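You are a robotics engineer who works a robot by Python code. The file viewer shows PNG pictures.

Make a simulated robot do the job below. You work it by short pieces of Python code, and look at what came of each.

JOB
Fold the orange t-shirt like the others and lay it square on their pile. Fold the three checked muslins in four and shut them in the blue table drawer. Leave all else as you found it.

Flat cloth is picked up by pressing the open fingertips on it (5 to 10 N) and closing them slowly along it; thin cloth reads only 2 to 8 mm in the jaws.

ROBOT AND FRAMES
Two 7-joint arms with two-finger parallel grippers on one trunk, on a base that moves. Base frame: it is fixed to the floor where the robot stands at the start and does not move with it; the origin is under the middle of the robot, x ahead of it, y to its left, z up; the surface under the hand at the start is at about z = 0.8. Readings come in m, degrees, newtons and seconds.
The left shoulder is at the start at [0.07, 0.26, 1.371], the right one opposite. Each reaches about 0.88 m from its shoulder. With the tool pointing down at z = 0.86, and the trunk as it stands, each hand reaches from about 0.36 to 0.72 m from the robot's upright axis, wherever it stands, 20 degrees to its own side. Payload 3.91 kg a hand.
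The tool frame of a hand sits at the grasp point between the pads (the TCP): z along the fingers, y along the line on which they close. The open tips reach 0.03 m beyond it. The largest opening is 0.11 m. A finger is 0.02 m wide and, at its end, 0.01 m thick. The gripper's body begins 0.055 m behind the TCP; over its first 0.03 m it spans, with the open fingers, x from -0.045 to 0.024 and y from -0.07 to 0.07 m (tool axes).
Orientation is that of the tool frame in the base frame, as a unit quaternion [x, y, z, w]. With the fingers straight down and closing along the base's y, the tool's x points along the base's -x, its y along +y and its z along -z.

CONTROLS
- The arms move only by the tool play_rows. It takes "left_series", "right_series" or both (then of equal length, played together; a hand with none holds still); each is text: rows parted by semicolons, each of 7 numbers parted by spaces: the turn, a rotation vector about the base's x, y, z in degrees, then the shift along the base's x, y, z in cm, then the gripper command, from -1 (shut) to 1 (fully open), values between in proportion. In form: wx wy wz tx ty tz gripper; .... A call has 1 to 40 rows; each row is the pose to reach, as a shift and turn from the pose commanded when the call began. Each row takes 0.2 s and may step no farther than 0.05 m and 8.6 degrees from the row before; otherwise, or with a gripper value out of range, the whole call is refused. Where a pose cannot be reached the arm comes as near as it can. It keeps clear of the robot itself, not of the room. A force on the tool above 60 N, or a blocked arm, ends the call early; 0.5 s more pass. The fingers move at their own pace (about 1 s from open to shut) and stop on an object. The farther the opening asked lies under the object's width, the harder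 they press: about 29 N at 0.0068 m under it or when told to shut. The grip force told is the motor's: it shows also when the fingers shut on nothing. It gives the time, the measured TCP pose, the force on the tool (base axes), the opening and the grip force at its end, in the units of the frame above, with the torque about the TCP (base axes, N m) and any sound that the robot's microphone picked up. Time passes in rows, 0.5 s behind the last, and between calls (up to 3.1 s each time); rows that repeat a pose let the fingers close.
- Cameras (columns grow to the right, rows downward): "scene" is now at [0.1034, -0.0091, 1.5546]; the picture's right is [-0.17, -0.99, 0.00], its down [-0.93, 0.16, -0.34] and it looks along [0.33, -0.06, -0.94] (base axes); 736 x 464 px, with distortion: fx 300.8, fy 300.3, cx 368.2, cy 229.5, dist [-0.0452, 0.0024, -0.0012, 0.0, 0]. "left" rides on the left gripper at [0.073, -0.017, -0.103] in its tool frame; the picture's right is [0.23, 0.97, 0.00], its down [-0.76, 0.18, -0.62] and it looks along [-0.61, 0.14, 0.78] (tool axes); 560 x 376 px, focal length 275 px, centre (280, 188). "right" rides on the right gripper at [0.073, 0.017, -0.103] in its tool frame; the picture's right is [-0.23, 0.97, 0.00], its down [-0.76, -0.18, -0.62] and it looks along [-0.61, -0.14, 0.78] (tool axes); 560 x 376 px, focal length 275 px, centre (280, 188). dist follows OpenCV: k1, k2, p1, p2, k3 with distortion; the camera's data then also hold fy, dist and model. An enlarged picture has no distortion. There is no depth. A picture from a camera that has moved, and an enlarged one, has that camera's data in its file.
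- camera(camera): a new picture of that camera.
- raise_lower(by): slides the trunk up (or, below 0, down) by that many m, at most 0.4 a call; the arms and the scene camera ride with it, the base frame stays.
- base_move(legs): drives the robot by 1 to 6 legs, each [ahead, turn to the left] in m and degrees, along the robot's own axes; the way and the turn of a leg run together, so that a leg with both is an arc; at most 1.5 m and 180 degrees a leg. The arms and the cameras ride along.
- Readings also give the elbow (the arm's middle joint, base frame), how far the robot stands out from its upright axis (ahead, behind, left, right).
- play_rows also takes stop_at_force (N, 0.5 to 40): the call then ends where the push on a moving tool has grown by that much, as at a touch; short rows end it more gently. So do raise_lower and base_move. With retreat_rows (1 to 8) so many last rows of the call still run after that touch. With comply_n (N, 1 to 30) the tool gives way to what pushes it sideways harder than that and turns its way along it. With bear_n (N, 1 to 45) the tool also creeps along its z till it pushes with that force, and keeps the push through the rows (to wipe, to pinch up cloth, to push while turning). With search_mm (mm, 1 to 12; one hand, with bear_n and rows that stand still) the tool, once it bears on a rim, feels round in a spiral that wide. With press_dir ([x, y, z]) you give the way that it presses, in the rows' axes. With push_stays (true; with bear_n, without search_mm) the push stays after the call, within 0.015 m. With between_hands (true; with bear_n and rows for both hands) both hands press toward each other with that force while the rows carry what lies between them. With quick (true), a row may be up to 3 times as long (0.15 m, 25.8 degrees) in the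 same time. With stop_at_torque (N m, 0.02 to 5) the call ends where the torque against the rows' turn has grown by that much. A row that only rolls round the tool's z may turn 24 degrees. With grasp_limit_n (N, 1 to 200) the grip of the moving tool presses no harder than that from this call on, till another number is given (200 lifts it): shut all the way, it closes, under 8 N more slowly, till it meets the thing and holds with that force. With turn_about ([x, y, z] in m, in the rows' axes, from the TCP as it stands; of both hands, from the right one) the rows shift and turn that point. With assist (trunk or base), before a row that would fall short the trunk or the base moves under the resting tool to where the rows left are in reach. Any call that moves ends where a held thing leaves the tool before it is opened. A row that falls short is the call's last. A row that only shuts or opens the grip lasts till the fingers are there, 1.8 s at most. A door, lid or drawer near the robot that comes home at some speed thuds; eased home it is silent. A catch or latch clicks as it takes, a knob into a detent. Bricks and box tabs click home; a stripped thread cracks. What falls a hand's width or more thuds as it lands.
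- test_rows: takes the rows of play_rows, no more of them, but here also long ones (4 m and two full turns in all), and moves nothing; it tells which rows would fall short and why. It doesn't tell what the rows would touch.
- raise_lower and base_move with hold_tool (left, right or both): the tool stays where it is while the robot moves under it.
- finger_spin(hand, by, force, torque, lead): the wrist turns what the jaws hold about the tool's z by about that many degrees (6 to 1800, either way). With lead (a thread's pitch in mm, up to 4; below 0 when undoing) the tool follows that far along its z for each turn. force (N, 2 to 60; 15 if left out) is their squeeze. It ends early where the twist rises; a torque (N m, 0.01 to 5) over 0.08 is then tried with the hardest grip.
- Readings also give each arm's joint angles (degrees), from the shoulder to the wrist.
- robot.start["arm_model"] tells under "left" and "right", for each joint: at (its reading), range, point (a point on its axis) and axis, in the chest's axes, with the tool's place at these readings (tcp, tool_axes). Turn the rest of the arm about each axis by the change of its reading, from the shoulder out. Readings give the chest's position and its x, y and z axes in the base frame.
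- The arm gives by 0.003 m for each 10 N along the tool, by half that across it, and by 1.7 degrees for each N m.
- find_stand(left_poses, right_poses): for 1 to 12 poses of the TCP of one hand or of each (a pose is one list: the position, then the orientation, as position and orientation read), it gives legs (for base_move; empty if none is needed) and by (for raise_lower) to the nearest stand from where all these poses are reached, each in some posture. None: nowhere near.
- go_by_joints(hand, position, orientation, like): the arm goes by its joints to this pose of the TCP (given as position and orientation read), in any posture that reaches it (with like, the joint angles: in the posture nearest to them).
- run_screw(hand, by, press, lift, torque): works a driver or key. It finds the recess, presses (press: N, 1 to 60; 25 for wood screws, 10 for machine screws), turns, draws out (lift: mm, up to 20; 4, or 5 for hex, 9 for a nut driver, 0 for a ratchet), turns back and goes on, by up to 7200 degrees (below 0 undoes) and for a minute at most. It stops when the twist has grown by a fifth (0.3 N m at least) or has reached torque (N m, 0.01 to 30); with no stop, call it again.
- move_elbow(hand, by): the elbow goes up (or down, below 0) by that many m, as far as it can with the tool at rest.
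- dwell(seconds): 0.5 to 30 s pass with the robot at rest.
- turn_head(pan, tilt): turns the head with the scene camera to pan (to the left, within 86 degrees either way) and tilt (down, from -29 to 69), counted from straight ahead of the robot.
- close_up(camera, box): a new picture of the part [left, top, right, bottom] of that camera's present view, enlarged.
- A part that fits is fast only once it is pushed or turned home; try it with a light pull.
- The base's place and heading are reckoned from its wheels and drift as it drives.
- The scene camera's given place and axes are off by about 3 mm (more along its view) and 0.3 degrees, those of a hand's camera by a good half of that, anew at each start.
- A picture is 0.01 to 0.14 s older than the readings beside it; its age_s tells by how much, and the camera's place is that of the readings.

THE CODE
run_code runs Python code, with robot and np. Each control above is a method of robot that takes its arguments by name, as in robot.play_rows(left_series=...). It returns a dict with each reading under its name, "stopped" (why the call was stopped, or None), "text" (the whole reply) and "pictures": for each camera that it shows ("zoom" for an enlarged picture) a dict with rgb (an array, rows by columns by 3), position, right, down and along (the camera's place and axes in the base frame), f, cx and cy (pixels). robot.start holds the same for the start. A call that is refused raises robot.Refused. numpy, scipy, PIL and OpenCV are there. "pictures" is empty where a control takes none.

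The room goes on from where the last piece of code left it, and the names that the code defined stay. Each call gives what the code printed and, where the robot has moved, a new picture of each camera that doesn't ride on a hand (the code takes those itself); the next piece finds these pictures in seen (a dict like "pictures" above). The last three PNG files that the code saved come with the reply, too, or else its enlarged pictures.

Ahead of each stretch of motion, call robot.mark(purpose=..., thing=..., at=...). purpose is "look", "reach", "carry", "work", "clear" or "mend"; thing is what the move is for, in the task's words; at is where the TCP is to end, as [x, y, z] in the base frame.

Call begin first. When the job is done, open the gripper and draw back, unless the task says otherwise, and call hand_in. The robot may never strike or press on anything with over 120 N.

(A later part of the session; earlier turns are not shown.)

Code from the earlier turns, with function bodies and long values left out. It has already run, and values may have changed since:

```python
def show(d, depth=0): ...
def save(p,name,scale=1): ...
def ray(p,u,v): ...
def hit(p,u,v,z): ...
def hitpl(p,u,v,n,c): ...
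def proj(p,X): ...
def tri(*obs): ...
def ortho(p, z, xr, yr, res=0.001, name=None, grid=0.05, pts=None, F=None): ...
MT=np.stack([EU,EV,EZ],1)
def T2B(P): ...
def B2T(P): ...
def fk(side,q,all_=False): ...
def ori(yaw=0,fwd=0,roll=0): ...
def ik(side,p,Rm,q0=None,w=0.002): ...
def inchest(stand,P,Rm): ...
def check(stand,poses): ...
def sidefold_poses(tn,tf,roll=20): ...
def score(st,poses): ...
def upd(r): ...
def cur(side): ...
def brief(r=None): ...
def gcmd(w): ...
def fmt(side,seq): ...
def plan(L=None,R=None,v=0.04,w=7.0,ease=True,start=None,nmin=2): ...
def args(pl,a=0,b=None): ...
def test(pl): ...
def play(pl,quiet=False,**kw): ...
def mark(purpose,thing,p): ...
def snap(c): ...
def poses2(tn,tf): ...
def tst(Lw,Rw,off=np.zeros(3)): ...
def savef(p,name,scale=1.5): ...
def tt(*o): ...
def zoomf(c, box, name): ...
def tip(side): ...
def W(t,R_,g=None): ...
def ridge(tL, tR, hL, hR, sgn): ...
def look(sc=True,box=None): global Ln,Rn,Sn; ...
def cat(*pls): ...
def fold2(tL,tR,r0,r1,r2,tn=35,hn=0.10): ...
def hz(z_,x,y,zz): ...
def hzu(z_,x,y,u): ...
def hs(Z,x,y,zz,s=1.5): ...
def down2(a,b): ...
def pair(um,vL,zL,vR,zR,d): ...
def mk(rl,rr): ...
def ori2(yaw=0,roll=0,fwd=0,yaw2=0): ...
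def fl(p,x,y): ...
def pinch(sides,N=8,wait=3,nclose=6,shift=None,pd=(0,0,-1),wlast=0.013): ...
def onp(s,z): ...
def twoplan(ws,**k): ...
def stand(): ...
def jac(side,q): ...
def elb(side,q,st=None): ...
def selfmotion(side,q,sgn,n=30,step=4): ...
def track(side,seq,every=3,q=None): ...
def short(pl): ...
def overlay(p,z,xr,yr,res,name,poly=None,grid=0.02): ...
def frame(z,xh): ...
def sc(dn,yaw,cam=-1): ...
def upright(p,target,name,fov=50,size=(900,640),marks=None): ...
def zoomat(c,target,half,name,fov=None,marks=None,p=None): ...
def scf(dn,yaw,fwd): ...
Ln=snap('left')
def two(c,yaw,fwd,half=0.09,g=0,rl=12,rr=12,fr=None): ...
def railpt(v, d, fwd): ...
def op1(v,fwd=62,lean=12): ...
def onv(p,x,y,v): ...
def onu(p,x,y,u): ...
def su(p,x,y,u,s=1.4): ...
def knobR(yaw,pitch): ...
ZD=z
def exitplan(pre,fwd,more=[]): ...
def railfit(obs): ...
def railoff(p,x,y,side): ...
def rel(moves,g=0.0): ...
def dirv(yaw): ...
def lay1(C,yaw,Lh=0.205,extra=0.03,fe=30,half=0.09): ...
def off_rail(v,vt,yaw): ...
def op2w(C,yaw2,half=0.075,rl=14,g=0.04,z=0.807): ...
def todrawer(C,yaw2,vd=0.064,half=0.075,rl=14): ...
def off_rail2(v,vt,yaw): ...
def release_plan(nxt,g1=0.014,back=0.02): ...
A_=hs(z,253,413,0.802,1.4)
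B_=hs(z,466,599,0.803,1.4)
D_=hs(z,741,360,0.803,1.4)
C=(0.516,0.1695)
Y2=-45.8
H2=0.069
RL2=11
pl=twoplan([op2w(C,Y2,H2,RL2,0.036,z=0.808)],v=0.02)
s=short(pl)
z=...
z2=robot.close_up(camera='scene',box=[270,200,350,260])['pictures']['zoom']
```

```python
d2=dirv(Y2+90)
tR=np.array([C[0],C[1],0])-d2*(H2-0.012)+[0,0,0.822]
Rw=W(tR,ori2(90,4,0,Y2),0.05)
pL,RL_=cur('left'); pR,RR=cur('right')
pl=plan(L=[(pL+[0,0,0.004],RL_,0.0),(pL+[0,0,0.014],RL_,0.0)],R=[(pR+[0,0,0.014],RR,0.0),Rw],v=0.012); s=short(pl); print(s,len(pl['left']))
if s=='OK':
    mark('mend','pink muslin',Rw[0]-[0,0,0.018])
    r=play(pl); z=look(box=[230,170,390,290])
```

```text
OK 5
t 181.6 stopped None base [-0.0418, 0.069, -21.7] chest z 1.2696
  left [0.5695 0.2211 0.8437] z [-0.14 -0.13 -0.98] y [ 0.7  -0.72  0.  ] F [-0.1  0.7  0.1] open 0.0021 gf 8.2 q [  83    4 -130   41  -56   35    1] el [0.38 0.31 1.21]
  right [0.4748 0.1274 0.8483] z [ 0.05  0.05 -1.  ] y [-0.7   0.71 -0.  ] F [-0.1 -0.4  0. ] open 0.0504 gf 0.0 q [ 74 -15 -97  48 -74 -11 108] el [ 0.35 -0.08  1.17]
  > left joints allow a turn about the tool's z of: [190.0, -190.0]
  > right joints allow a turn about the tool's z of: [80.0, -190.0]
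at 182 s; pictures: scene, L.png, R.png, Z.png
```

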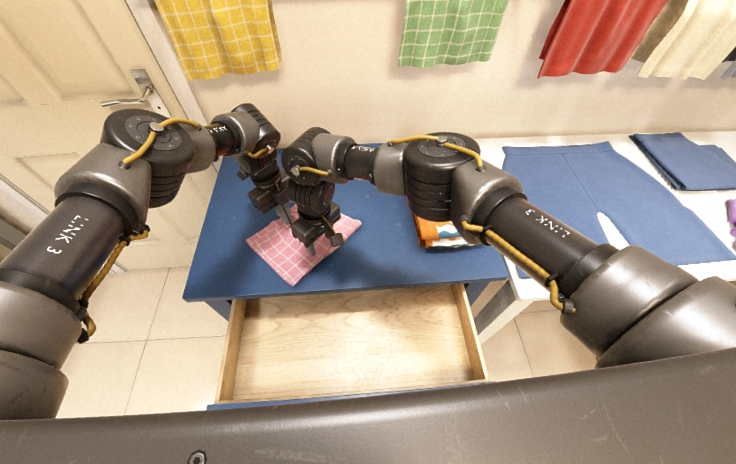

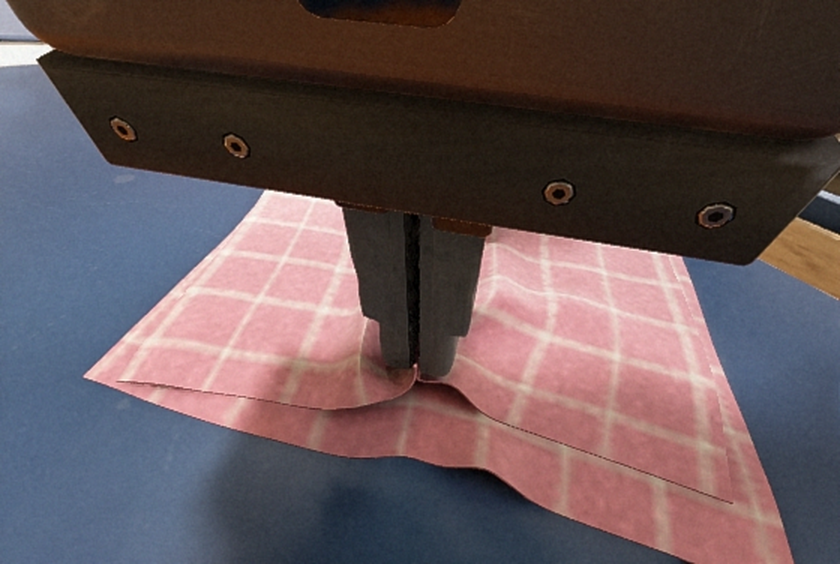

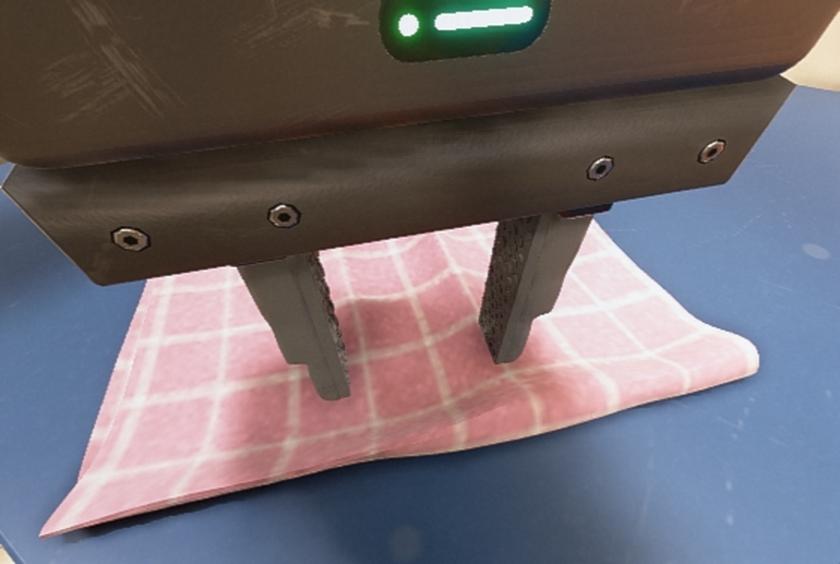

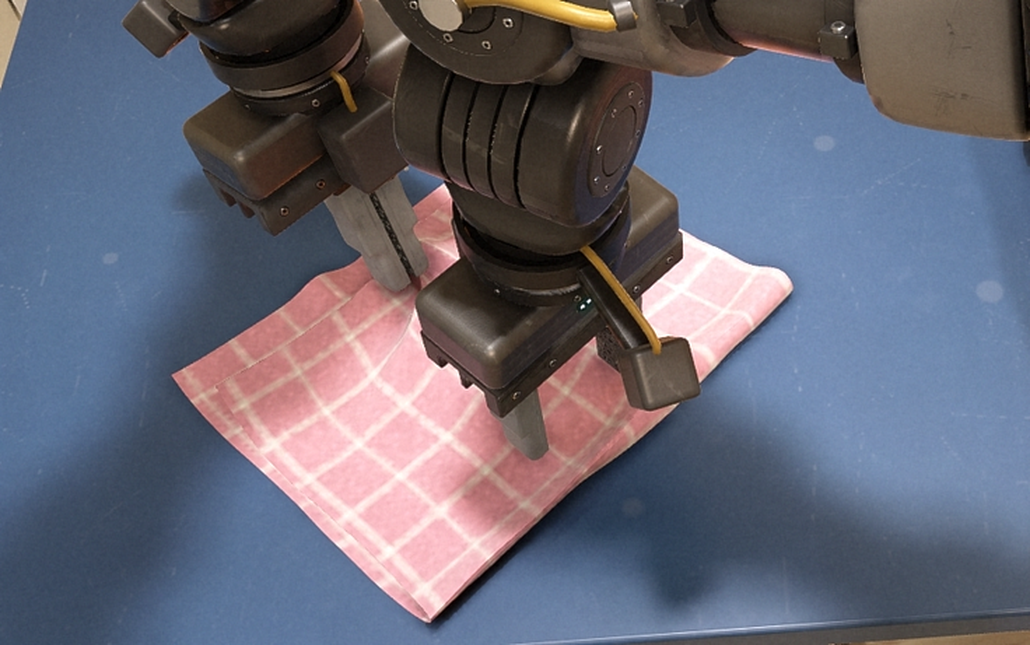

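```python
A_=hs(z,173,374,0.802,1.4); B_=hs(z,430,623,0.803,1.4); D_=hs(z,792,290,0.804,1.4); E_=hz(Ln,84,377,0.802)
print(A_,B_,D_,E_,hz(Rn,40,536,0.803),hz(Rn,757,372,0.803),'upper',hz(Ln,118,381,0.803),hz(Ln,733,502,0.803))
mn=(B_+D_)/2; mf=(A_+E_)/2; print(mn,mf,np.degrees(np.arctan2(*(mf-mn)[1::-1])),np.linalg.norm(A_-E_),np.linalg.norm(B_-D_),np.linalg.norm(mf-mn))
print(tip('left'),tip('right'))
```

```text
[0.518 0.33  0.802] [0.372 0.195 0.803] [0.541 0.019 0.804] [0.67  0.157 0.802] [0.37  0.199 0.803] [0.543 0.018 0.803] upper [0.659 0.166 0.803] [0.509 0.307 0.803]
[0.4565 0.107  0.8035] [0.594  0.2435 0.802 ] 44.790892244069376 0.23028894893155427 0.24400409832623718 0.19375435478976988
[0.5654 0.2171 0.8143] [0.4764 0.1288 0.8184]
at 182 s; pictures: none, as the robot has not moved
```

```python
C=(0.520,0.170); Y2=-45.2; H2=0.0595; RL2=4
w_=op2w(C,Y2,H2,RL2,0.056,z=0.822); w2=op2w(C,Y2,H2,RL2,0.056,z=0.806)
pL,RL_=cur('left'); pR,RR=cur('right')
a={'left':[(pL,RL_,0.012)],'right':[(pR,RR,0.05)]}
pl=cat(a,twoplan([w_,w2],v=0.012,start={k:a[k][-1] for k in a})); s=short(pl); print(s,len(pl['left']))
if s=='OK':
    mark('mend','pink muslin',w2[0][0])
    r=play(pl)
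    r=pinch(['left','right'],N=8,wait=4,nclose=9); z=look(box=[230,170,390,290])
```

```text
OK 6
t 183.5 stopped None base [-0.0418, 0.069, -21.6] chest z 1.2697
  left [0.5633 0.2134 0.836 ] z [-0.05 -0.05 -1.  ] y [ 0.7  -0.71  0.  ] F [0.1 0.3 0.6] open 0.0559 gf 0.1 q [  84    6 -126   50  -56   21    7] el [0.38 0.32 1.21]
  right [0.476  0.1268 0.8355] z [ 0.04  0.05 -1.  ] y [-0.7   0.71  0.  ] F [ 0.  -0.3  0.1] open 0.0564 gf 0.0 q [ 73 -16 -98  44 -72 -10 105] el [ 0.35 -0.08  1.16]
  > left joints allow a turn about the tool's z of: [190.0, -200.0]
  > right joints allow a turn about the tool's z of: [100.0, -180.0]
t 193.7 stopped None base [-0.0418, 0.069, -21.6] chest z 1.2697
  left [0.5638 0.2131 0.8324] z [-0.04 -0.05 -1.  ] y [ 0.71 -0.71  0.  ] F [-1.2 -0.3  7.8] open 0.0047 gf 2.8 q [  83    5 -126   49  -56   21    7] el [0.38 0.32 1.21]
  right [0.4753 0.1275 0.8318] z [ 0.05  0.05 -1.  ] y [-0.7   0.71 -0.  ] F [ 0.8 -0.7  7.9] open 0.0109 gf 27.0 q [ 72 -16 -98  43 -72 -10 105] el [ 0.34 -0.07  1.16]
  > left joints allow a turn about the tool's z of: [190.0, -200.0]
  > right joints allow a turn about the tool's z of: [100.0, -180.0]
at 194 s; pictures: scene, L.png, R.png, Z.png
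```

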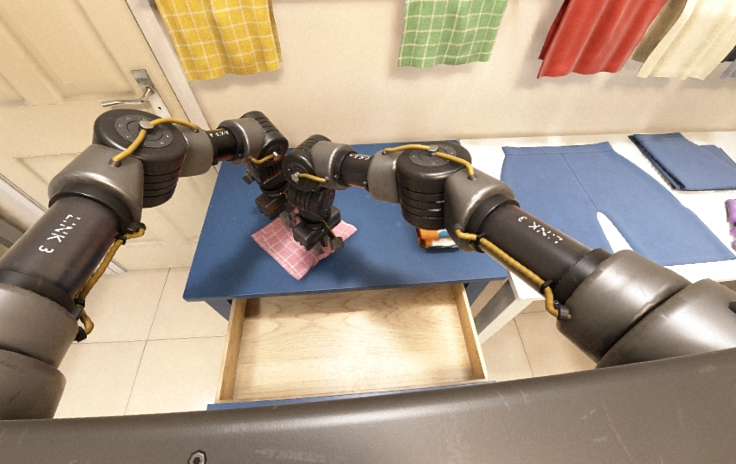

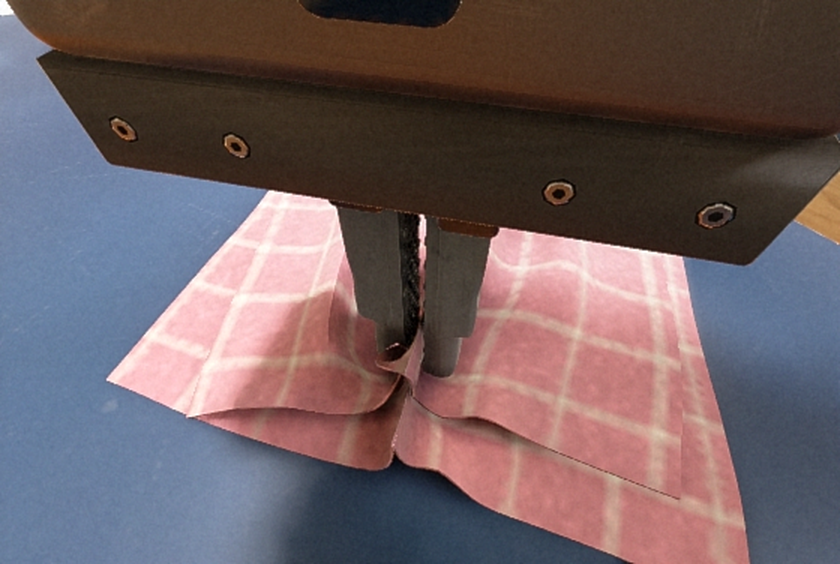

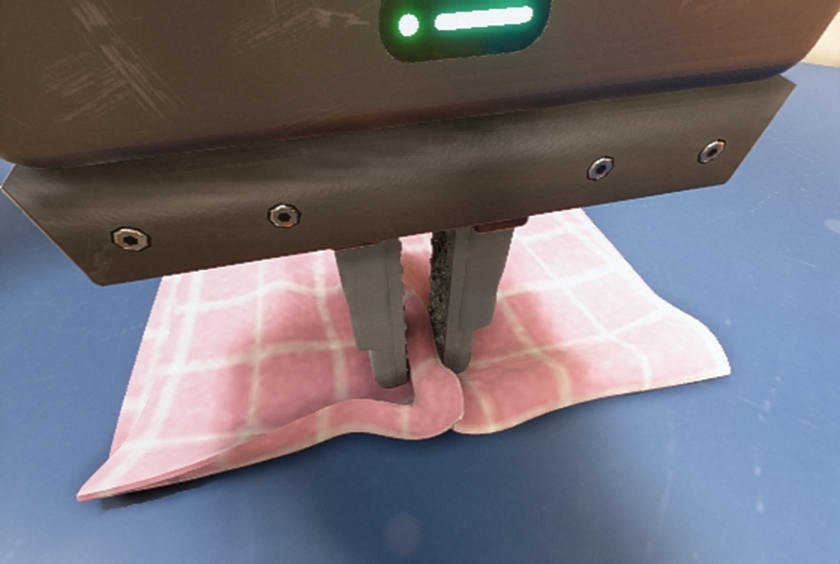

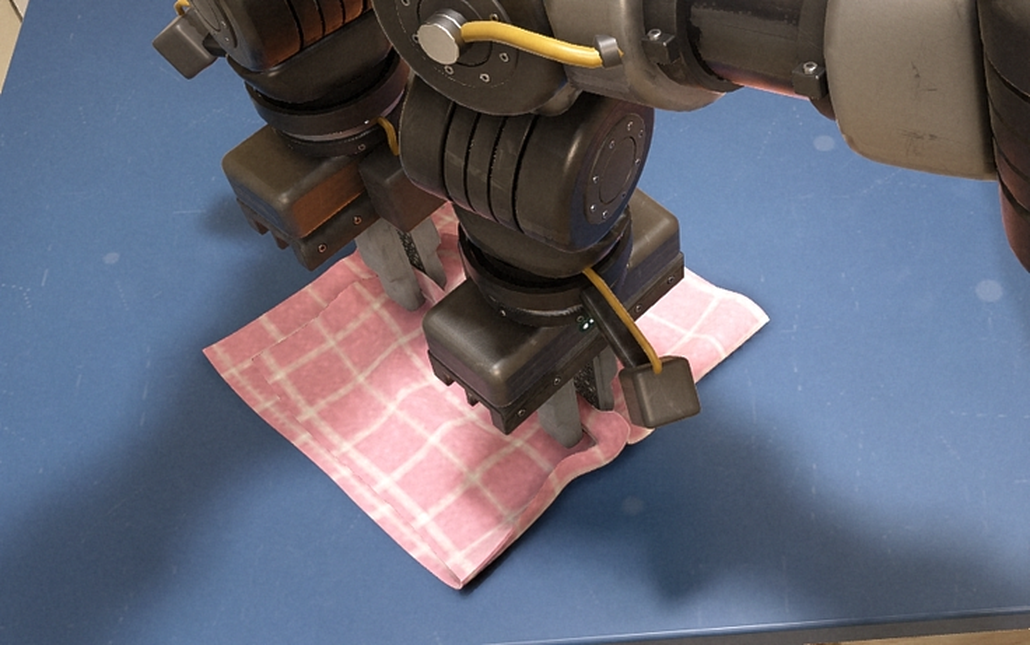

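```python
mark('work','pink muslin',two((0.24,0.064,0.68),0,0,H2)[0][0])
mv=[((0,0,d),(0,0,d)) for d in (0.002,0.004,0.005,0.008,0.016,0.028,0.04)]
r=upd(robot.play_rows(**rel(mv))); brief(r); z=look(box=[230,160,390,280])
```

```text
t 195.6 stopped None base [-0.0418, 0.069, -21.6] chest z 1.2696
  left [0.5633 0.2142 0.8679] z [-0.05 -0.05 -1.  ] y [ 0.71 -0.71  0.  ] F [-0.4  0.3  0.2] open 0.0026 gf 29.1 q [  87    8 -123   56  -59   20    8] el [0.38 0.33 1.24]
  right [0.4763 0.1272 0.8687] z [ 0.05  0.05 -1.  ] y [-0.7   0.71 -0.  ] F [ 0.2 -0.1 -0.1] open 0.0109 gf 25.9 q [ 76 -14 -95  49 -76 -11 108] el [ 0.35 -0.09  1.18]
  > left joints allow a turn about the tool's z of: [190.0, -190.0]
  > right joints allow a turn about the tool's z of: [70.0, -210.0]
at 196 s; pictures: scene, L.png, R.png, Z.png
```

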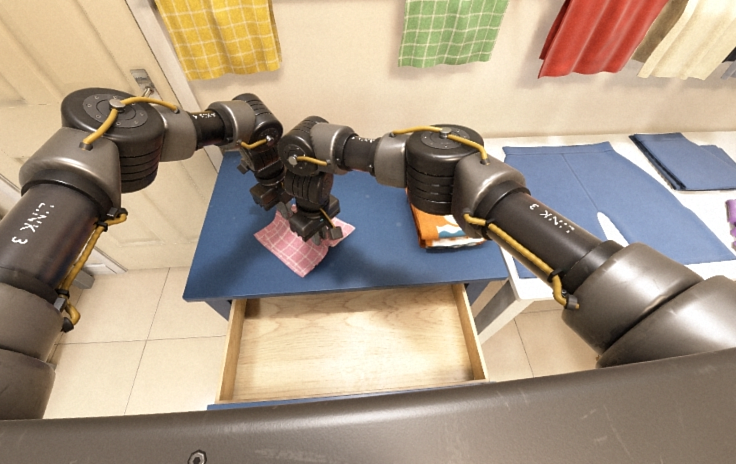

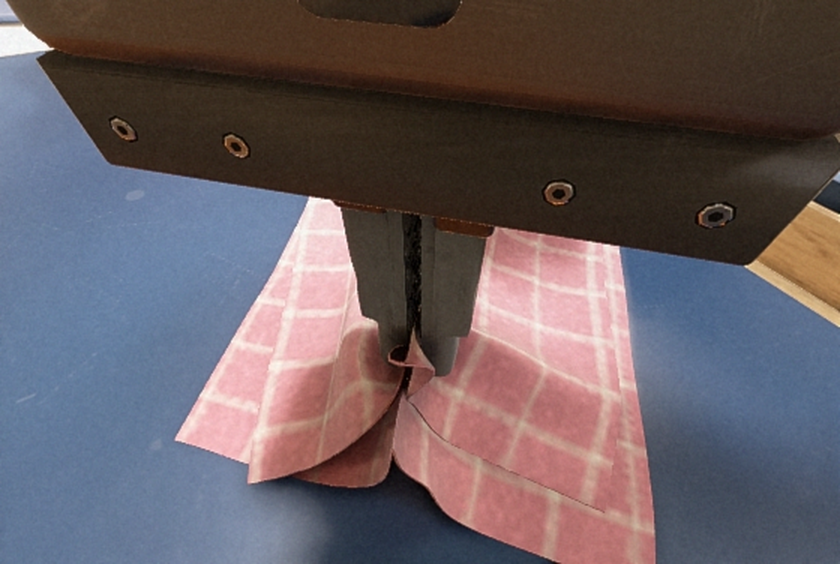

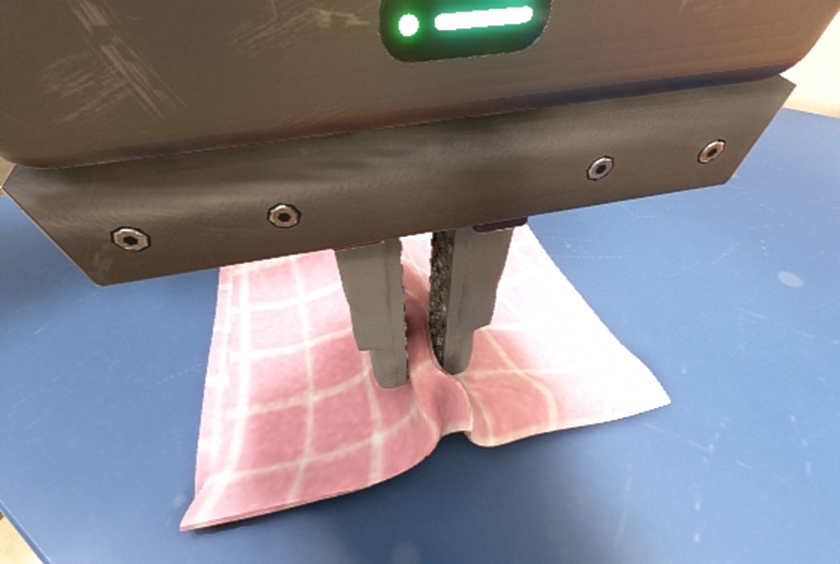

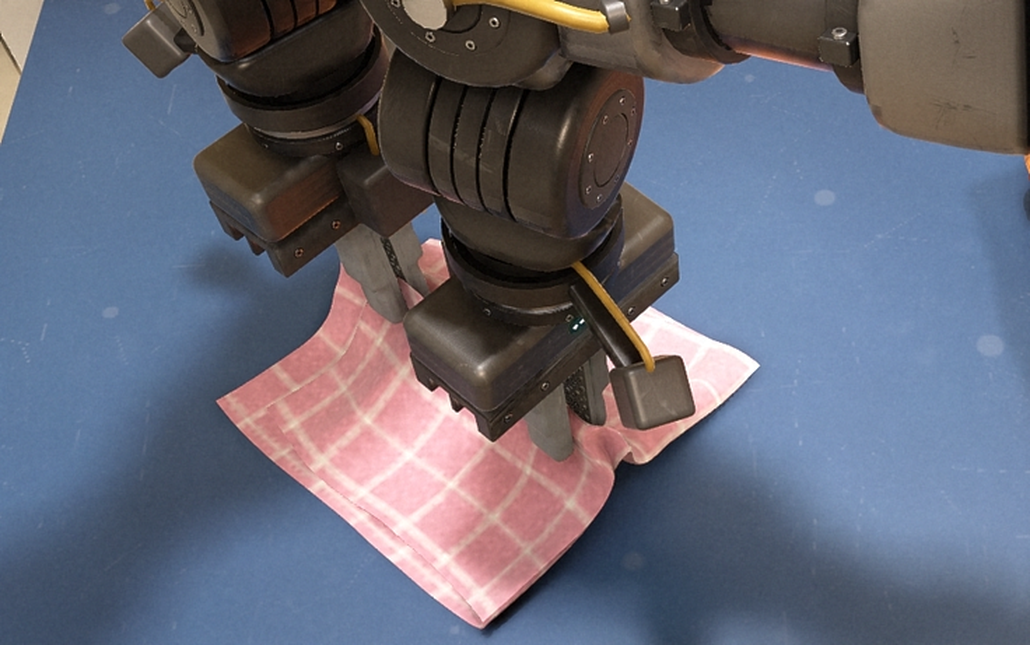

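```python
VD=0.064
def tw(c,yaw,fwd,g=0,rl=8): return two(c,yaw,fwd,H2,g,rl,rl)
ws=[tw((0.51,0.167,0.93),-42,0,rl=5),tw((0.40,0.11,0.95),-20,8),tw((0.305,VD,0.90),0,18),tw((0.305,VD,0.81),0,25)]
lay=[tw((0.338,VD,0.775),0,28),tw((0.30,VD,0.748),0,25),tw((0.25,VD,0.685),0,18)]
pl=twoplan(ws,v=0.03); s=short(pl); print(s,len(pl['left']),'|',short(twoplan(ws+lay,v=0.03)))
track('left',pl['left'],4); track('right',pl['right'],4)
```

```text
OK 18 | OK
left 1 [0.563 0.214 0.881] [  89    8 -123   57  -60   20    8] 0.0 [0.38 0.34 1.24]
left 5 [0.54  0.21  0.966] [  97   15 -116   73  -66   19   20] 0.0 [0.38 0.38 1.3 ]
left 9 [0.419 0.172 0.979] [  96   25 -106  113  -65   -4   66] 0.0 [0.36 0.44 1.3 ]
left 13 [0.305 0.131 0.943] [  93    7 -113  136  -74  -32  124] 0.0 [0.39 0.33 1.28]
left 17 [0.292 0.128 0.849] [  80    0 -126  128  -78  -54  131] 0.0 [0.38 0.28 1.18]
left 18 [0.292 0.128 0.837] [  78    0 -127  126  -77  -56  129] 0.0 [0.37 0.28 1.17]
right 1 [0.476 0.127 0.882] [ 77 -14 -94  52 -78 -11 110] 0.0 [ 0.36 -0.09  1.19]
right 5 [0.46  0.115 0.966] [ 85  -8 -91  70 -84  -7 118] 0.0 [ 0.38 -0.13  1.24]
right 9 [0.375 0.052 0.979] [ 89   2 -95 110 -84 -13 127] 0.0 [ 0.39 -0.19  1.26]
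right 13 [0.302 0.003 0.943] [  88    2 -106  132  -84  -30  131] 0.0 [ 0.39 -0.2   1.25]
right 17 [0.292 0.    0.849] [  77   -3 -121  124  -83  -52  132] 0.0 [ 0.37 -0.17  1.17]
right 18 [0.292 0.    0.837] [  75   -3 -123  122  -82  -54  131] 0.0 [ 0.37 -0.17  1.16]
at 196 s; pictures: scene
```

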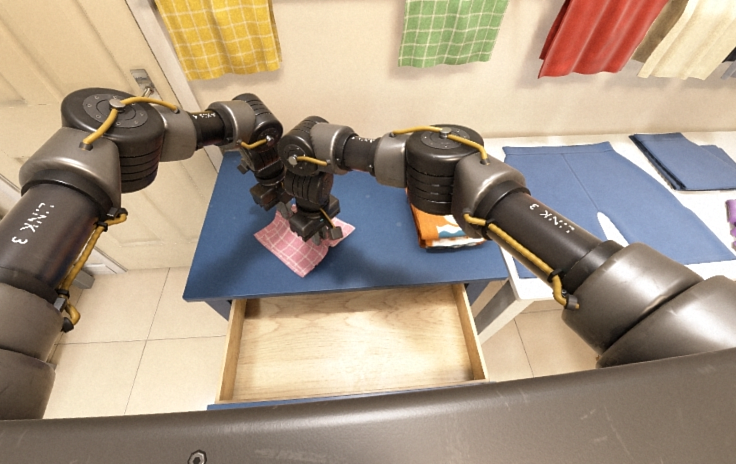

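```python
mark('carry','pink muslin',lay[-1][0][0])
r=play(pl); z=look(box=[230,230,470,410])
```

```text
t 199.9 stopped None base [-0.0418, 0.069, -21.6] chest z 1.2701
  left [0.2931 0.1274 0.8362] z [ 0.41 -0.14 -0.9 ] y [ 0.91 -0.    0.42] F [-0.1 -0.2  0. ] open 0.0026 gf 29.1 q [  80   -2 -131  126  -71  -55  128] el [0.38 0.28 1.19]
  right [ 0.2918 -0.0001  0.8358] z [ 0.42  0.14 -0.9 ] y [-0.91 -0.01 -0.42] F [-0.3  0.2  0.3] open 0.0107 gf 25.9 q [  82   -8 -132  123  -71  -52  132] el [ 0.37 -0.13  1.2 ]
  > left joints allow a turn about the tool's z of: [210.0, -40.0]
  > right joints allow a turn about the tool's z of: [40.0, -300.0]
at 201 s; pictures: scene, L.png, R.png, Z.png
```

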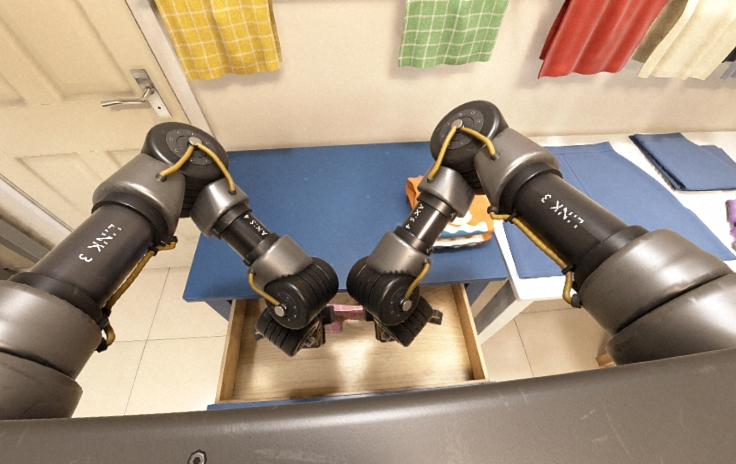

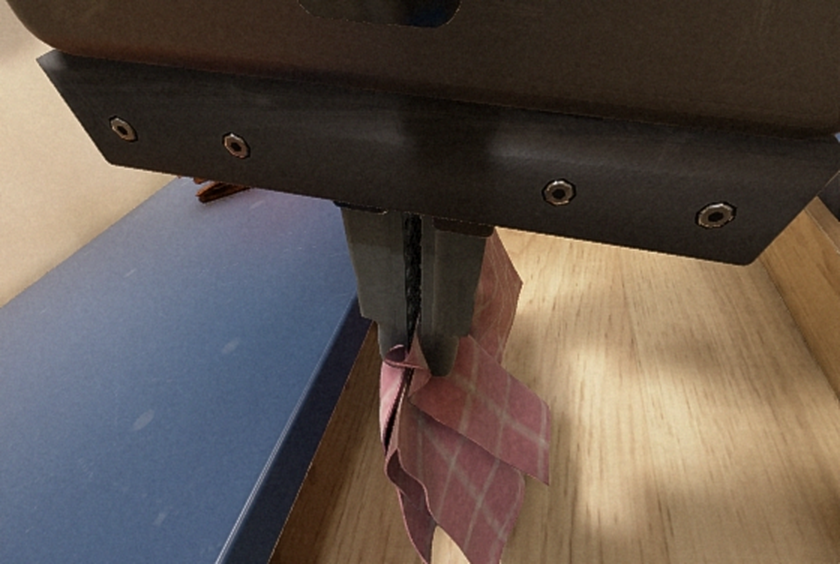

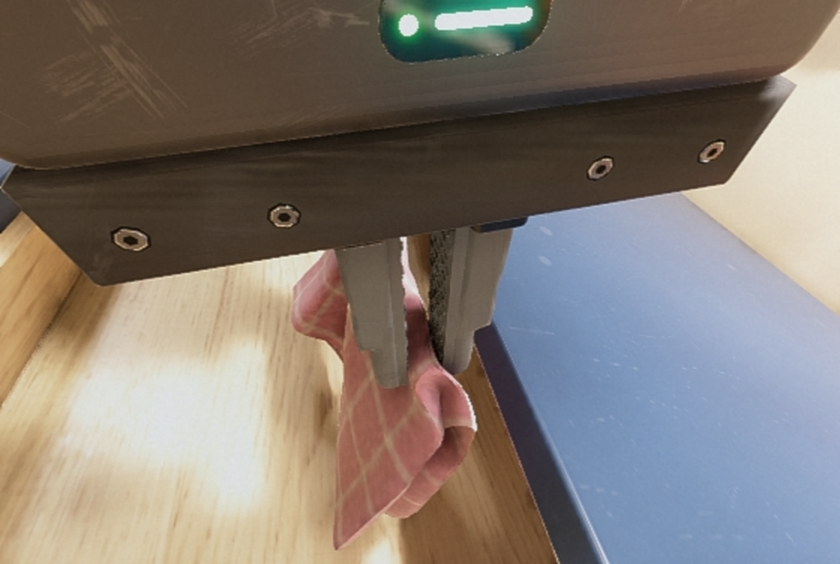

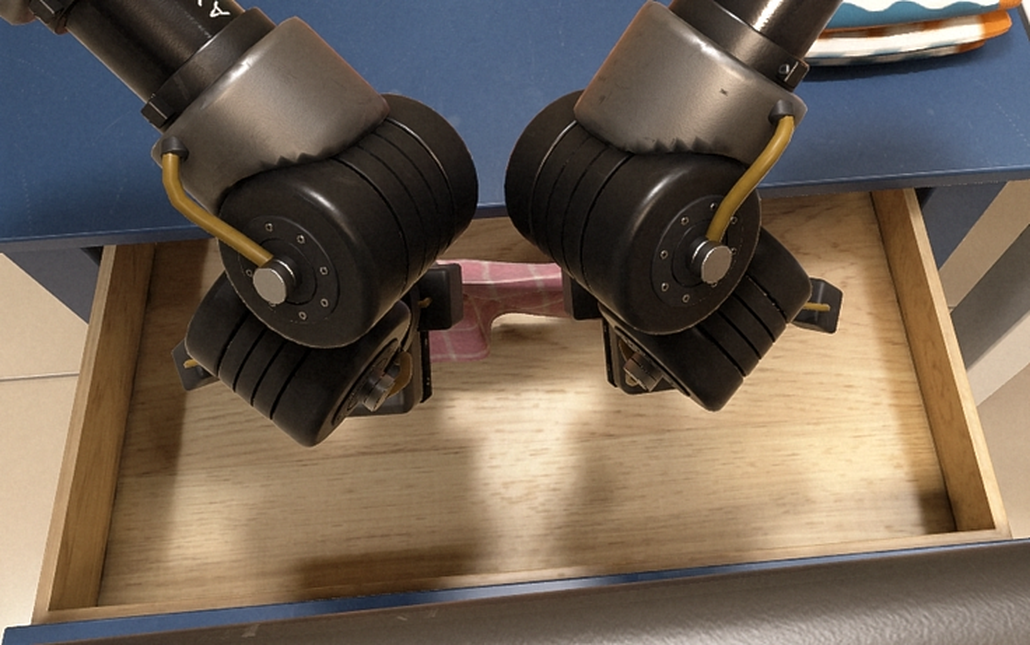

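```python
for zz in (0.74,0.73,0.72,0.71):
    print(zz,'L corner',hz(Ln,549,485,zz),'L wave',hz(Ln,546,400,zz),'L far corner',hz(Ln,522,283,zz),'| R corner',hz(Rn,336,549,zz),'R back',hz(Rn,400,518,zz),'R wave',hz(Rn,293,322,zz))
print('R corner tri',tt(fl(Ln,522,283),fl(Rn,336,549)))
print('wave tri',tt(fl(Ln,546,400),fl(Rn,293,322)))
import cv2
def orth(p,zz,ur,vr,res=0.001):
    U,V=np.meshgrid(np.arange(ur[1],ur[0],-res),np.arange(vr[1],vr[0],-res),indexing='ij')
    P=np.stack([U,V,np.full_like(U,zz)],-1)@MT.T
    xy=proj(p,P).astype(np.float32); return cv2.remap(np.asarray(p['rgb']).astype(np.uint8),xy[...,0],xy[...,1],cv2.INTER_LINEAR)
def hp(a):
    g=a.astype(np.float32).mean(2); g=np.log(g+5); return cv2.GaussianBlur(g,(0,0),1.0)-cv2.GaussianBlur(g,(0,0),4)
for cam,ur,vr in ((Ln,(0.16,0.24),(0.02,0.13)),(Rn,(0.16,0.25),(0.0,0.11))):
    print([(zz,round(float(np.corrcoef(hp(orth(cam,zz,ur,vr)).ravel(),hp(orth(ZD,zz,ur,vr)).ravel())[0,1]),2)) for zz in np.round(np.arange(0.64,0.69,0.004),3)])
print(onu(Rn,55,322,0.1425),onu(Ln,762,262,0.1425),onu(Ln,838,360,0.1425))
```

```text
0.74 L corner [0.272 0.138 0.74 ] L wave [0.273 0.099 0.74 ] L far corner [0.288 0.014 0.74 ] | R corner [ 0.289 -0.037  0.74 ] R back [ 0.317 -0.028  0.74 ] R wave [0.274 0.075 0.74 ]
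0.73 L corner [0.273 0.134 0.73 ] L wave [0.275 0.092 0.73 ] L far corner [0.291 0.002 0.73 ] | R corner [ 0.292 -0.034  0.73 ] R back [ 0.322 -0.025  0.73 ] R wave [0.276 0.085 0.73 ]
0.72 L corner [0.275 0.13  0.72 ] L wave [0.277 0.086 0.72 ] L far corner [ 0.294 -0.009  0.72 ] | R corner [ 0.295 -0.031  0.72 ] R back [ 0.326 -0.022  0.72 ] R wave [0.278 0.094 0.72 ]
0.71 L corner [0.277 0.125 0.71 ] L wave [0.279 0.079 0.71 ] L far corner [ 0.297 -0.021  0.71 ] | R corner [ 0.298 -0.028  0.71 ] R back [ 0.331 -0.018  0.71 ] R wave [0.28  0.103 0.71 ]
R corner tri (array([ 0.299 , -0.0269,  0.705 ]), array([0.0006, 0.0006]))
wave tri (array([0.2763, 0.0891, 0.725 ]), array([0.0004, 0.0004]))
[(np.float64(0.64), -0.03), (np.float64(0.644), -0.03), (np.float64(0.648), -0.02), (np.float64(0.652), 0.02), (np.float64(0.656), 0.07), (np.float64(0.66), 0.11), (np.float64(0.664), 0.17), (np.float64(0.668), 0.21), (np.float64(0.672), 0.16), (np.float64(0.676), 0.09), (np.float64(0.68), 0.05), (np.float64(0.684), 0.02), (np.float64(0.688), -0.01)]
[(np.float64(0.64), 0.02), (np.float64(0.644), 0.05), (np.float64(0.648), 0.08), (np.float64(0.652), 0.12), (np.float64(0.656), 0.14), (np.float64(0.66), 0.1), (np.float64(0.664), 0.02), (np.float64(0.668), -0.04), (np.float64(0.672), -0.05), (np.float64(0.676), -0.03), (np.float64(0.68), -0.01), (np.float64(0.684), 0.01), (np.float64(0.688), 0.02)]
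[0.1425 0.1354 0.6528] [ 0.1425 -0.0496  0.6741] [0.1425 0.048  0.6917]
at 201 s; pictures: none, as the robot has not moved
```

```python
FL=0.662
def laydr(v,h0=0.0,rl=10):
    z0=FL+h0
    return [tw((0.338,v,z0+0.118),0,30,rl=rl),tw((0.332,v,z0+0.092),0,29,rl=rl),tw((0.288,v,z0+0.068),0,24,rl=rl),tw((0.24,v,z0+0.025),0,15,rl=rl)]
lay=laydr(VD); pl=twoplan(lay,v=0.018); s=short(pl); print(s,len(pl['left']))
if s=='OK':
    mark('carry','pink muslin',lay[-1][0][0])
    r=play(pl); z=look(box=[230,230,470,410])
```

```text
OK 12
t 203.6 stopped None base [-0.0418, 0.069, -21.6] chest z 1.2696
  left [0.2317 0.1284 0.7162] z [ 0.26 -0.17 -0.95] y [0.96 0.   0.27] F [ 0.2 -0.1  0.2] open 0.0026 gf 29.9 q [  58   13 -125  111  -44  -59   82] el [0.31 0.37 1.06]
  right [ 0.2326 -0.0004  0.7156] z [ 0.25  0.18 -0.95] y [-0.97  0.01 -0.26] F [0.1 0.  0.3] open 0.0107 gf 26.1 q [  59    7 -126  108  -46  -57   89] el [ 0.32 -0.23  1.06]
  > left joints allow a turn about the tool's z of: [270.0, -290.0]
  > right joints allow a turn about the tool's z of: [280.0, -270.0]
at 204 s; pictures: scene, L.png, R.png, Z.png
```

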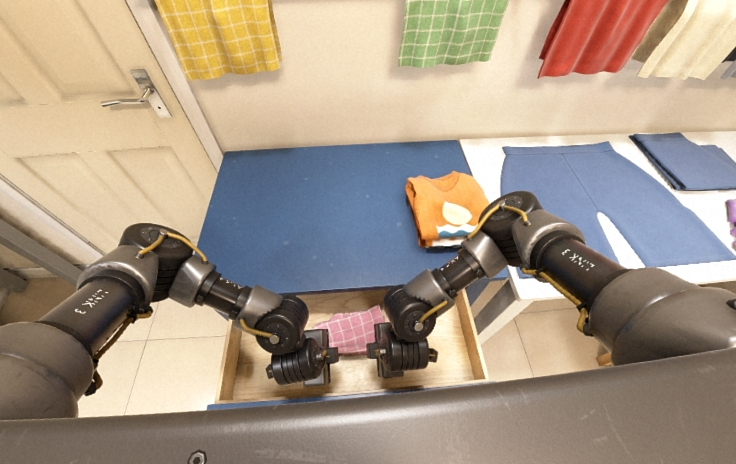

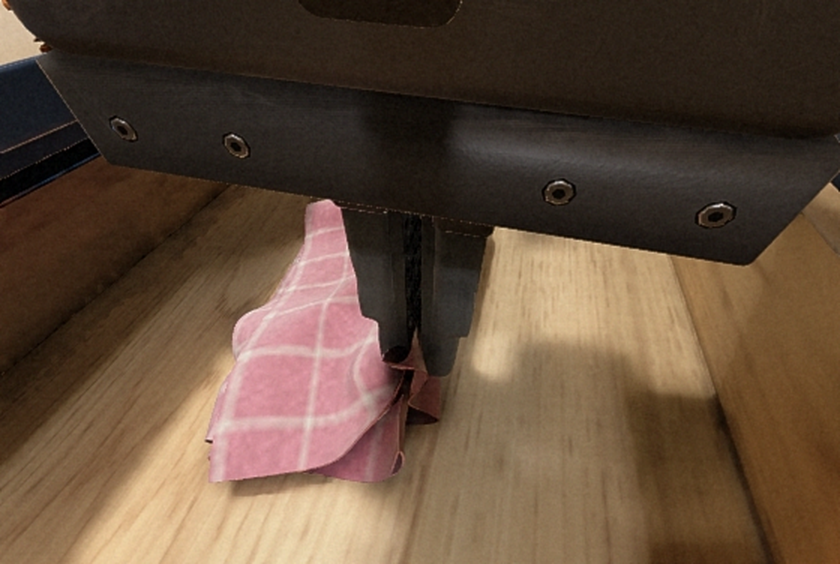

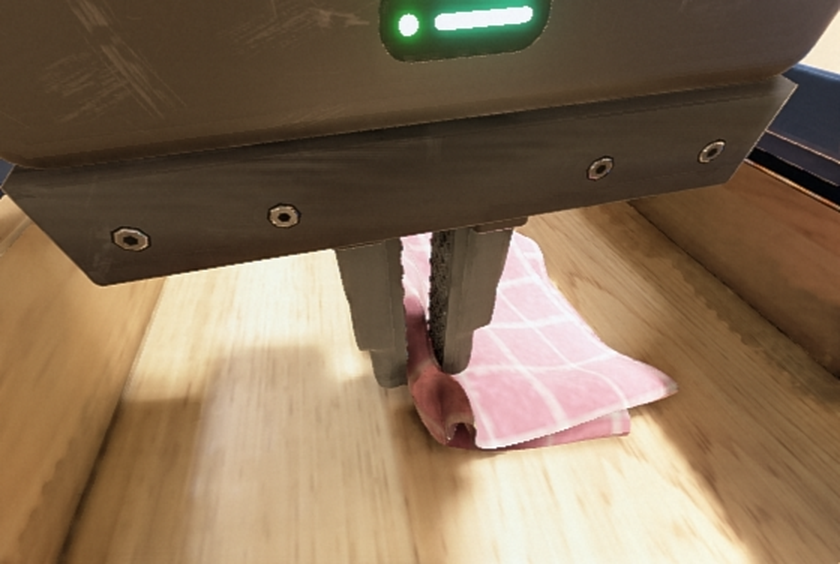

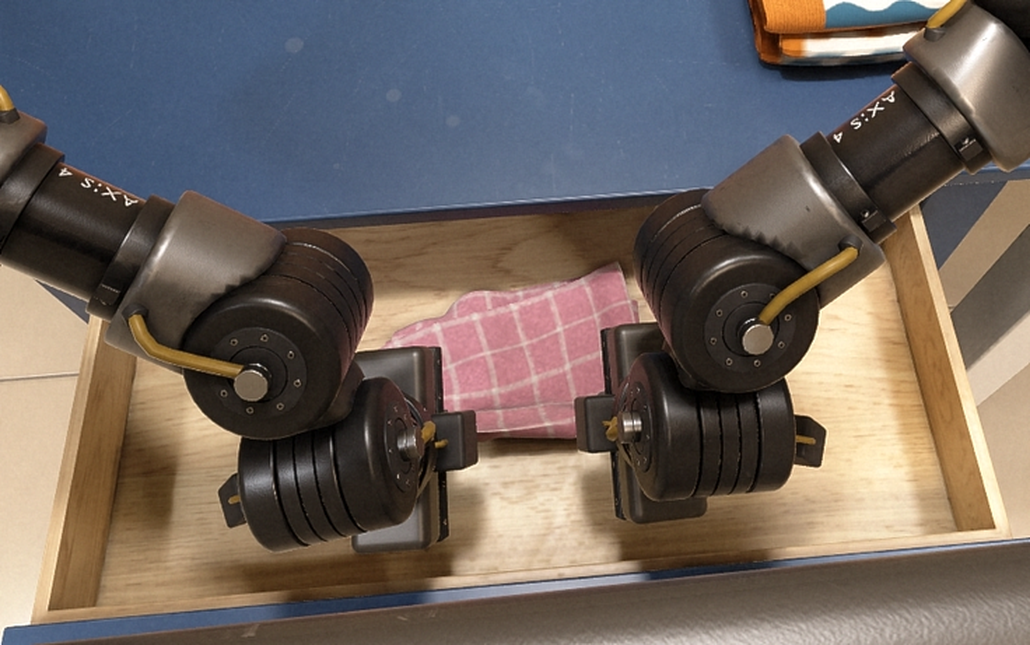

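```python
a=twoplan([tw((0.225,VD,FL+0.018),0,14,rl=10)],v=0.01,ease=False)
b={s:[(a[s][-1][0],a[s][-1][1],0.024)] for s in a}
c=twoplan([tw((0.224,VD,FL+0.045),0,14,g=0.028,rl=10),tw((0.225,VD,FL+0.09),0,16,g=0.03,rl=11),two((0.29,VD,0.85),0,25,0.08,0.035)],start={s:b[s][-1] for s in b},v=0.03)
pl=cat(a,b,c); s=short(pl); print(s,len(pl['left']))
if s=='OK':
    r=play(a,quiet=True)
    mark('clear','pink muslin',c['left'][-1][0])
    r=play(cat(b,c)); z=look(box=[280,280,420,380])
```

```text
OK 12
t 207.2 stopped None base [-0.0418, 0.069, -21.6] chest z 1.2689
  left [0.2775 0.1503 0.8771] z [ 0.41 -0.21 -0.89] y [0.91 0.   0.42] F [0.1 0.5 0.4] open 0.0338 gf 0.0 q [  88   -4 -137  138  -70  -60  140] el [0.38 0.26 1.23]
  right [ 0.2774 -0.0224  0.8765] z [ 0.41  0.21 -0.89] y [-0.91  0.   -0.41] F [-0.1 -0.3  0.2] open 0.0338 gf 0.1 q [  87   -7 -132  135  -74  -56  142] el [ 0.38 -0.14  1.23]
  > left joints allow a turn about the tool's z of: [310.0, -30.0]
  > right joints allow a turn about the tool's z of: [30.0, -310.0]
at 207 s; pictures: scene, L.png, R.png, Z.png
```

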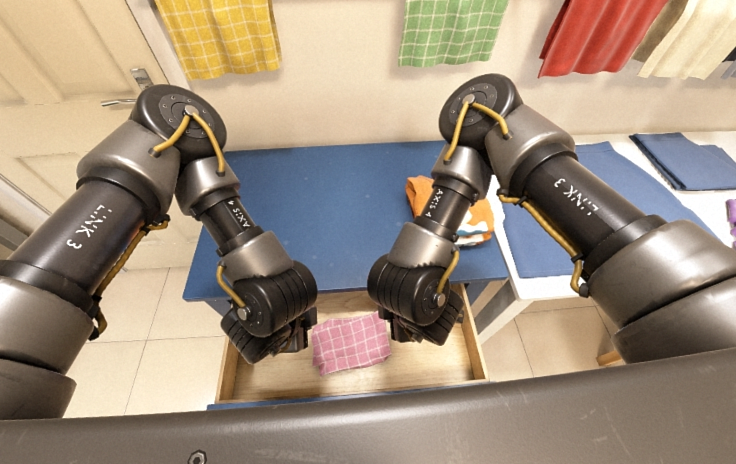

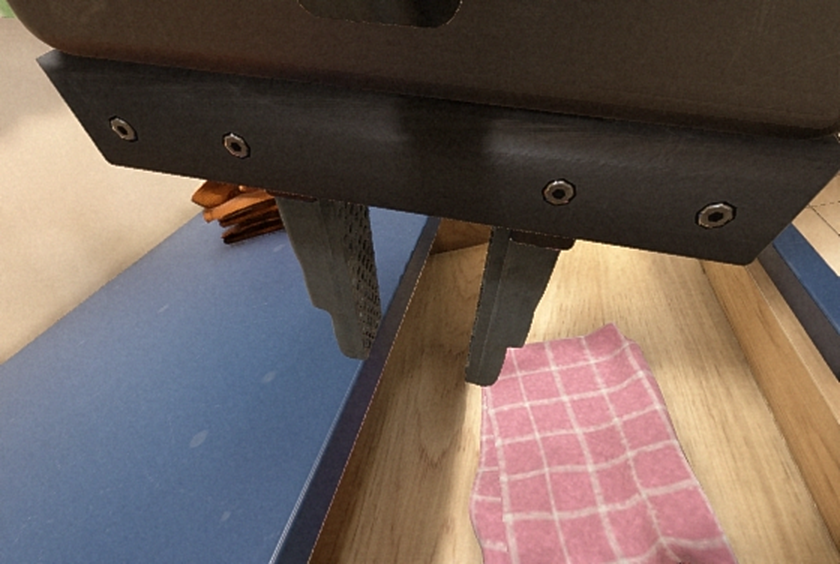

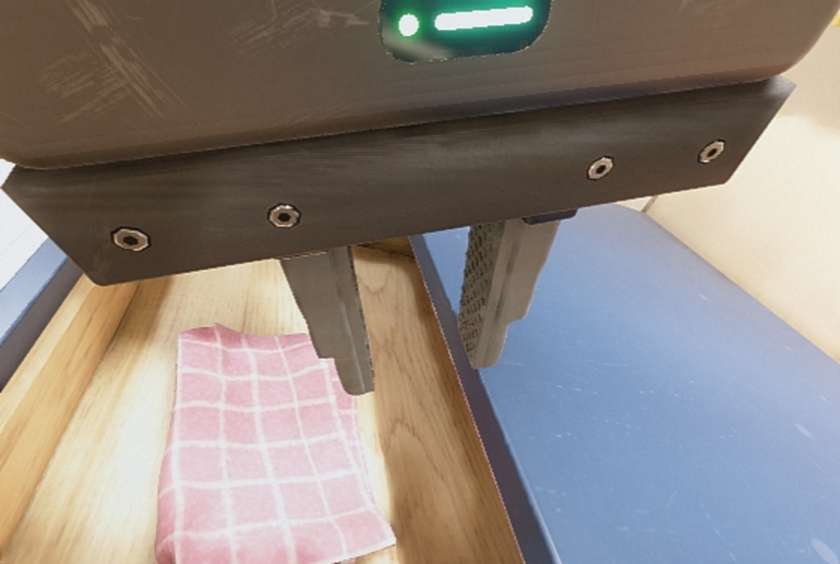

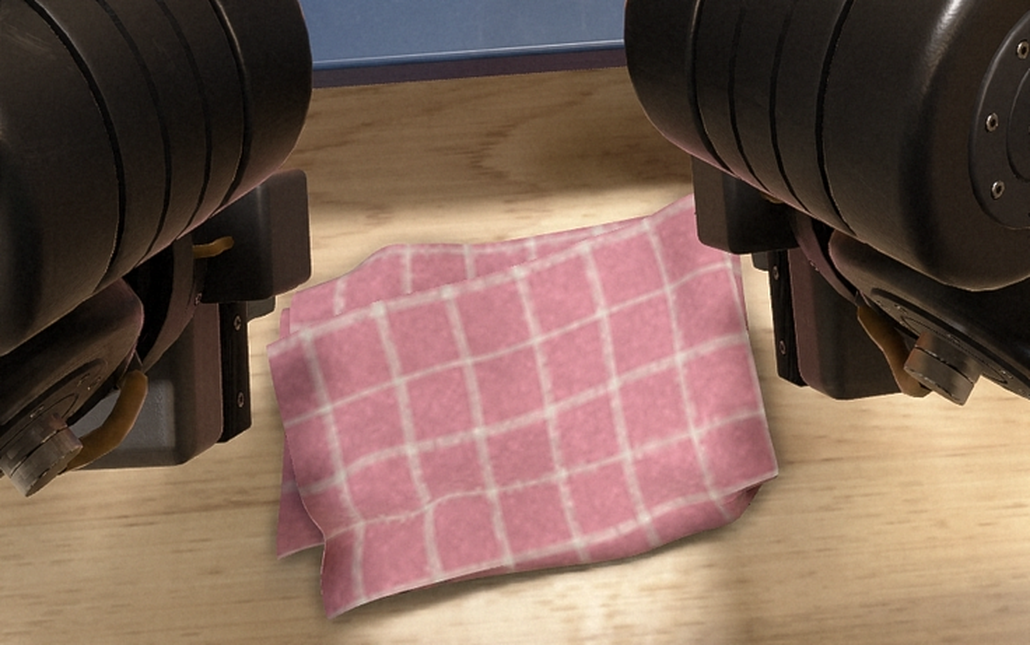

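```python
ZP=z
for nm,xy in (('far-left',(267,347)),('near-left',(328,617)),('near-right',(777,475)),('far-right',(725,188)),('low-left',(276,557)),('far bulge',(400,244))): print(nm,hs(z,*xy,0.675,1.4))
def heightmap(cams,ur,vr,zs,win=9):
    C_=[]
    for zz in zs:
        a=[hp(orth(c,zz,ur,vr)) for c in cams]; s=0
        for i in range(len(a)):
            for j in range(i):
                g=lambda x:cv2.GaussianBlur(x,(0,0),win)
                s=s+g(a[i]*a[j])/np.sqrt(g(a[i]**2)*g(a[j]**2)+1e-8)
        C_.append(s)
    C_=np.array(C_); return np.array(zs)[C_.argmax(0)],C_.max(0)
zs_=np.arange(0.655,0.705,0.002)
for cam in (Ln,Rn):
    H,Q=heightmap([cam,z],(0.19,0.35),(-0.04,0.18),zs_)
    print(np.where(Q[10::20,10::20]>0.5,np.round((H[10::20,10::20]-FL)*1000),np.nan))
zl=zoomf('left',[430,300,830,564],'L.png'); zr2=zoomf('right',[80,300,480,564],'R.png')
```

```text
far-left [0.291 0.173 0.675]
near-left [0.188 0.148 0.675]
near-right [ 0.224 -0.03   0.675]
far-right [ 0.341 -0.023  0.675]
low-left [0.211 0.168 0.675]
far bulge [0.329 0.118 0.675]
[[19. 21. 21. 17.  9.  5.  5.  3. nan nan nan]
 [nan 21. 21. 19.  9.  7.  9. nan nan nan -1.]
 [nan nan nan 17. 11.  9.  9.  9. nan nan nan]
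 [nan nan nan 13. 11.  9.  9.  9. 13. nan nan]
 [nan nan nan 11. 11.  9.  9. 11. 13. nan nan]
 [nan nan nan 13. 11. 11. 11. 13. 15. nan nan]
 [nan nan nan nan 21. nan 17. nan nan nan nan]
 [nan nan nan nan nan nan  9.  7. nan nan nan]]
[[nan nan nan nan nan  9. 11.  9. 13. nan nan]
 [nan nan nan nan nan nan 17.  3. 39. nan nan]
 [nan nan nan nan  5.  1.  3.  3. nan nan nan]
 [nan nan nan nan  5.  3.  3.  3. nan nan nan]
 [nan nan nan  5.  5.  3.  3.  5. nan nan nan]
 [nan nan  7.  7. nan nan nan  7. nan nan nan]
 [nan nan nan nan nan nan -7. -7. nan nan nan]
 [nan 19.  3.  1. -3. -7. -7. -7. nan nan nan]]
at 207 s; pictures: L.png, R.png
```

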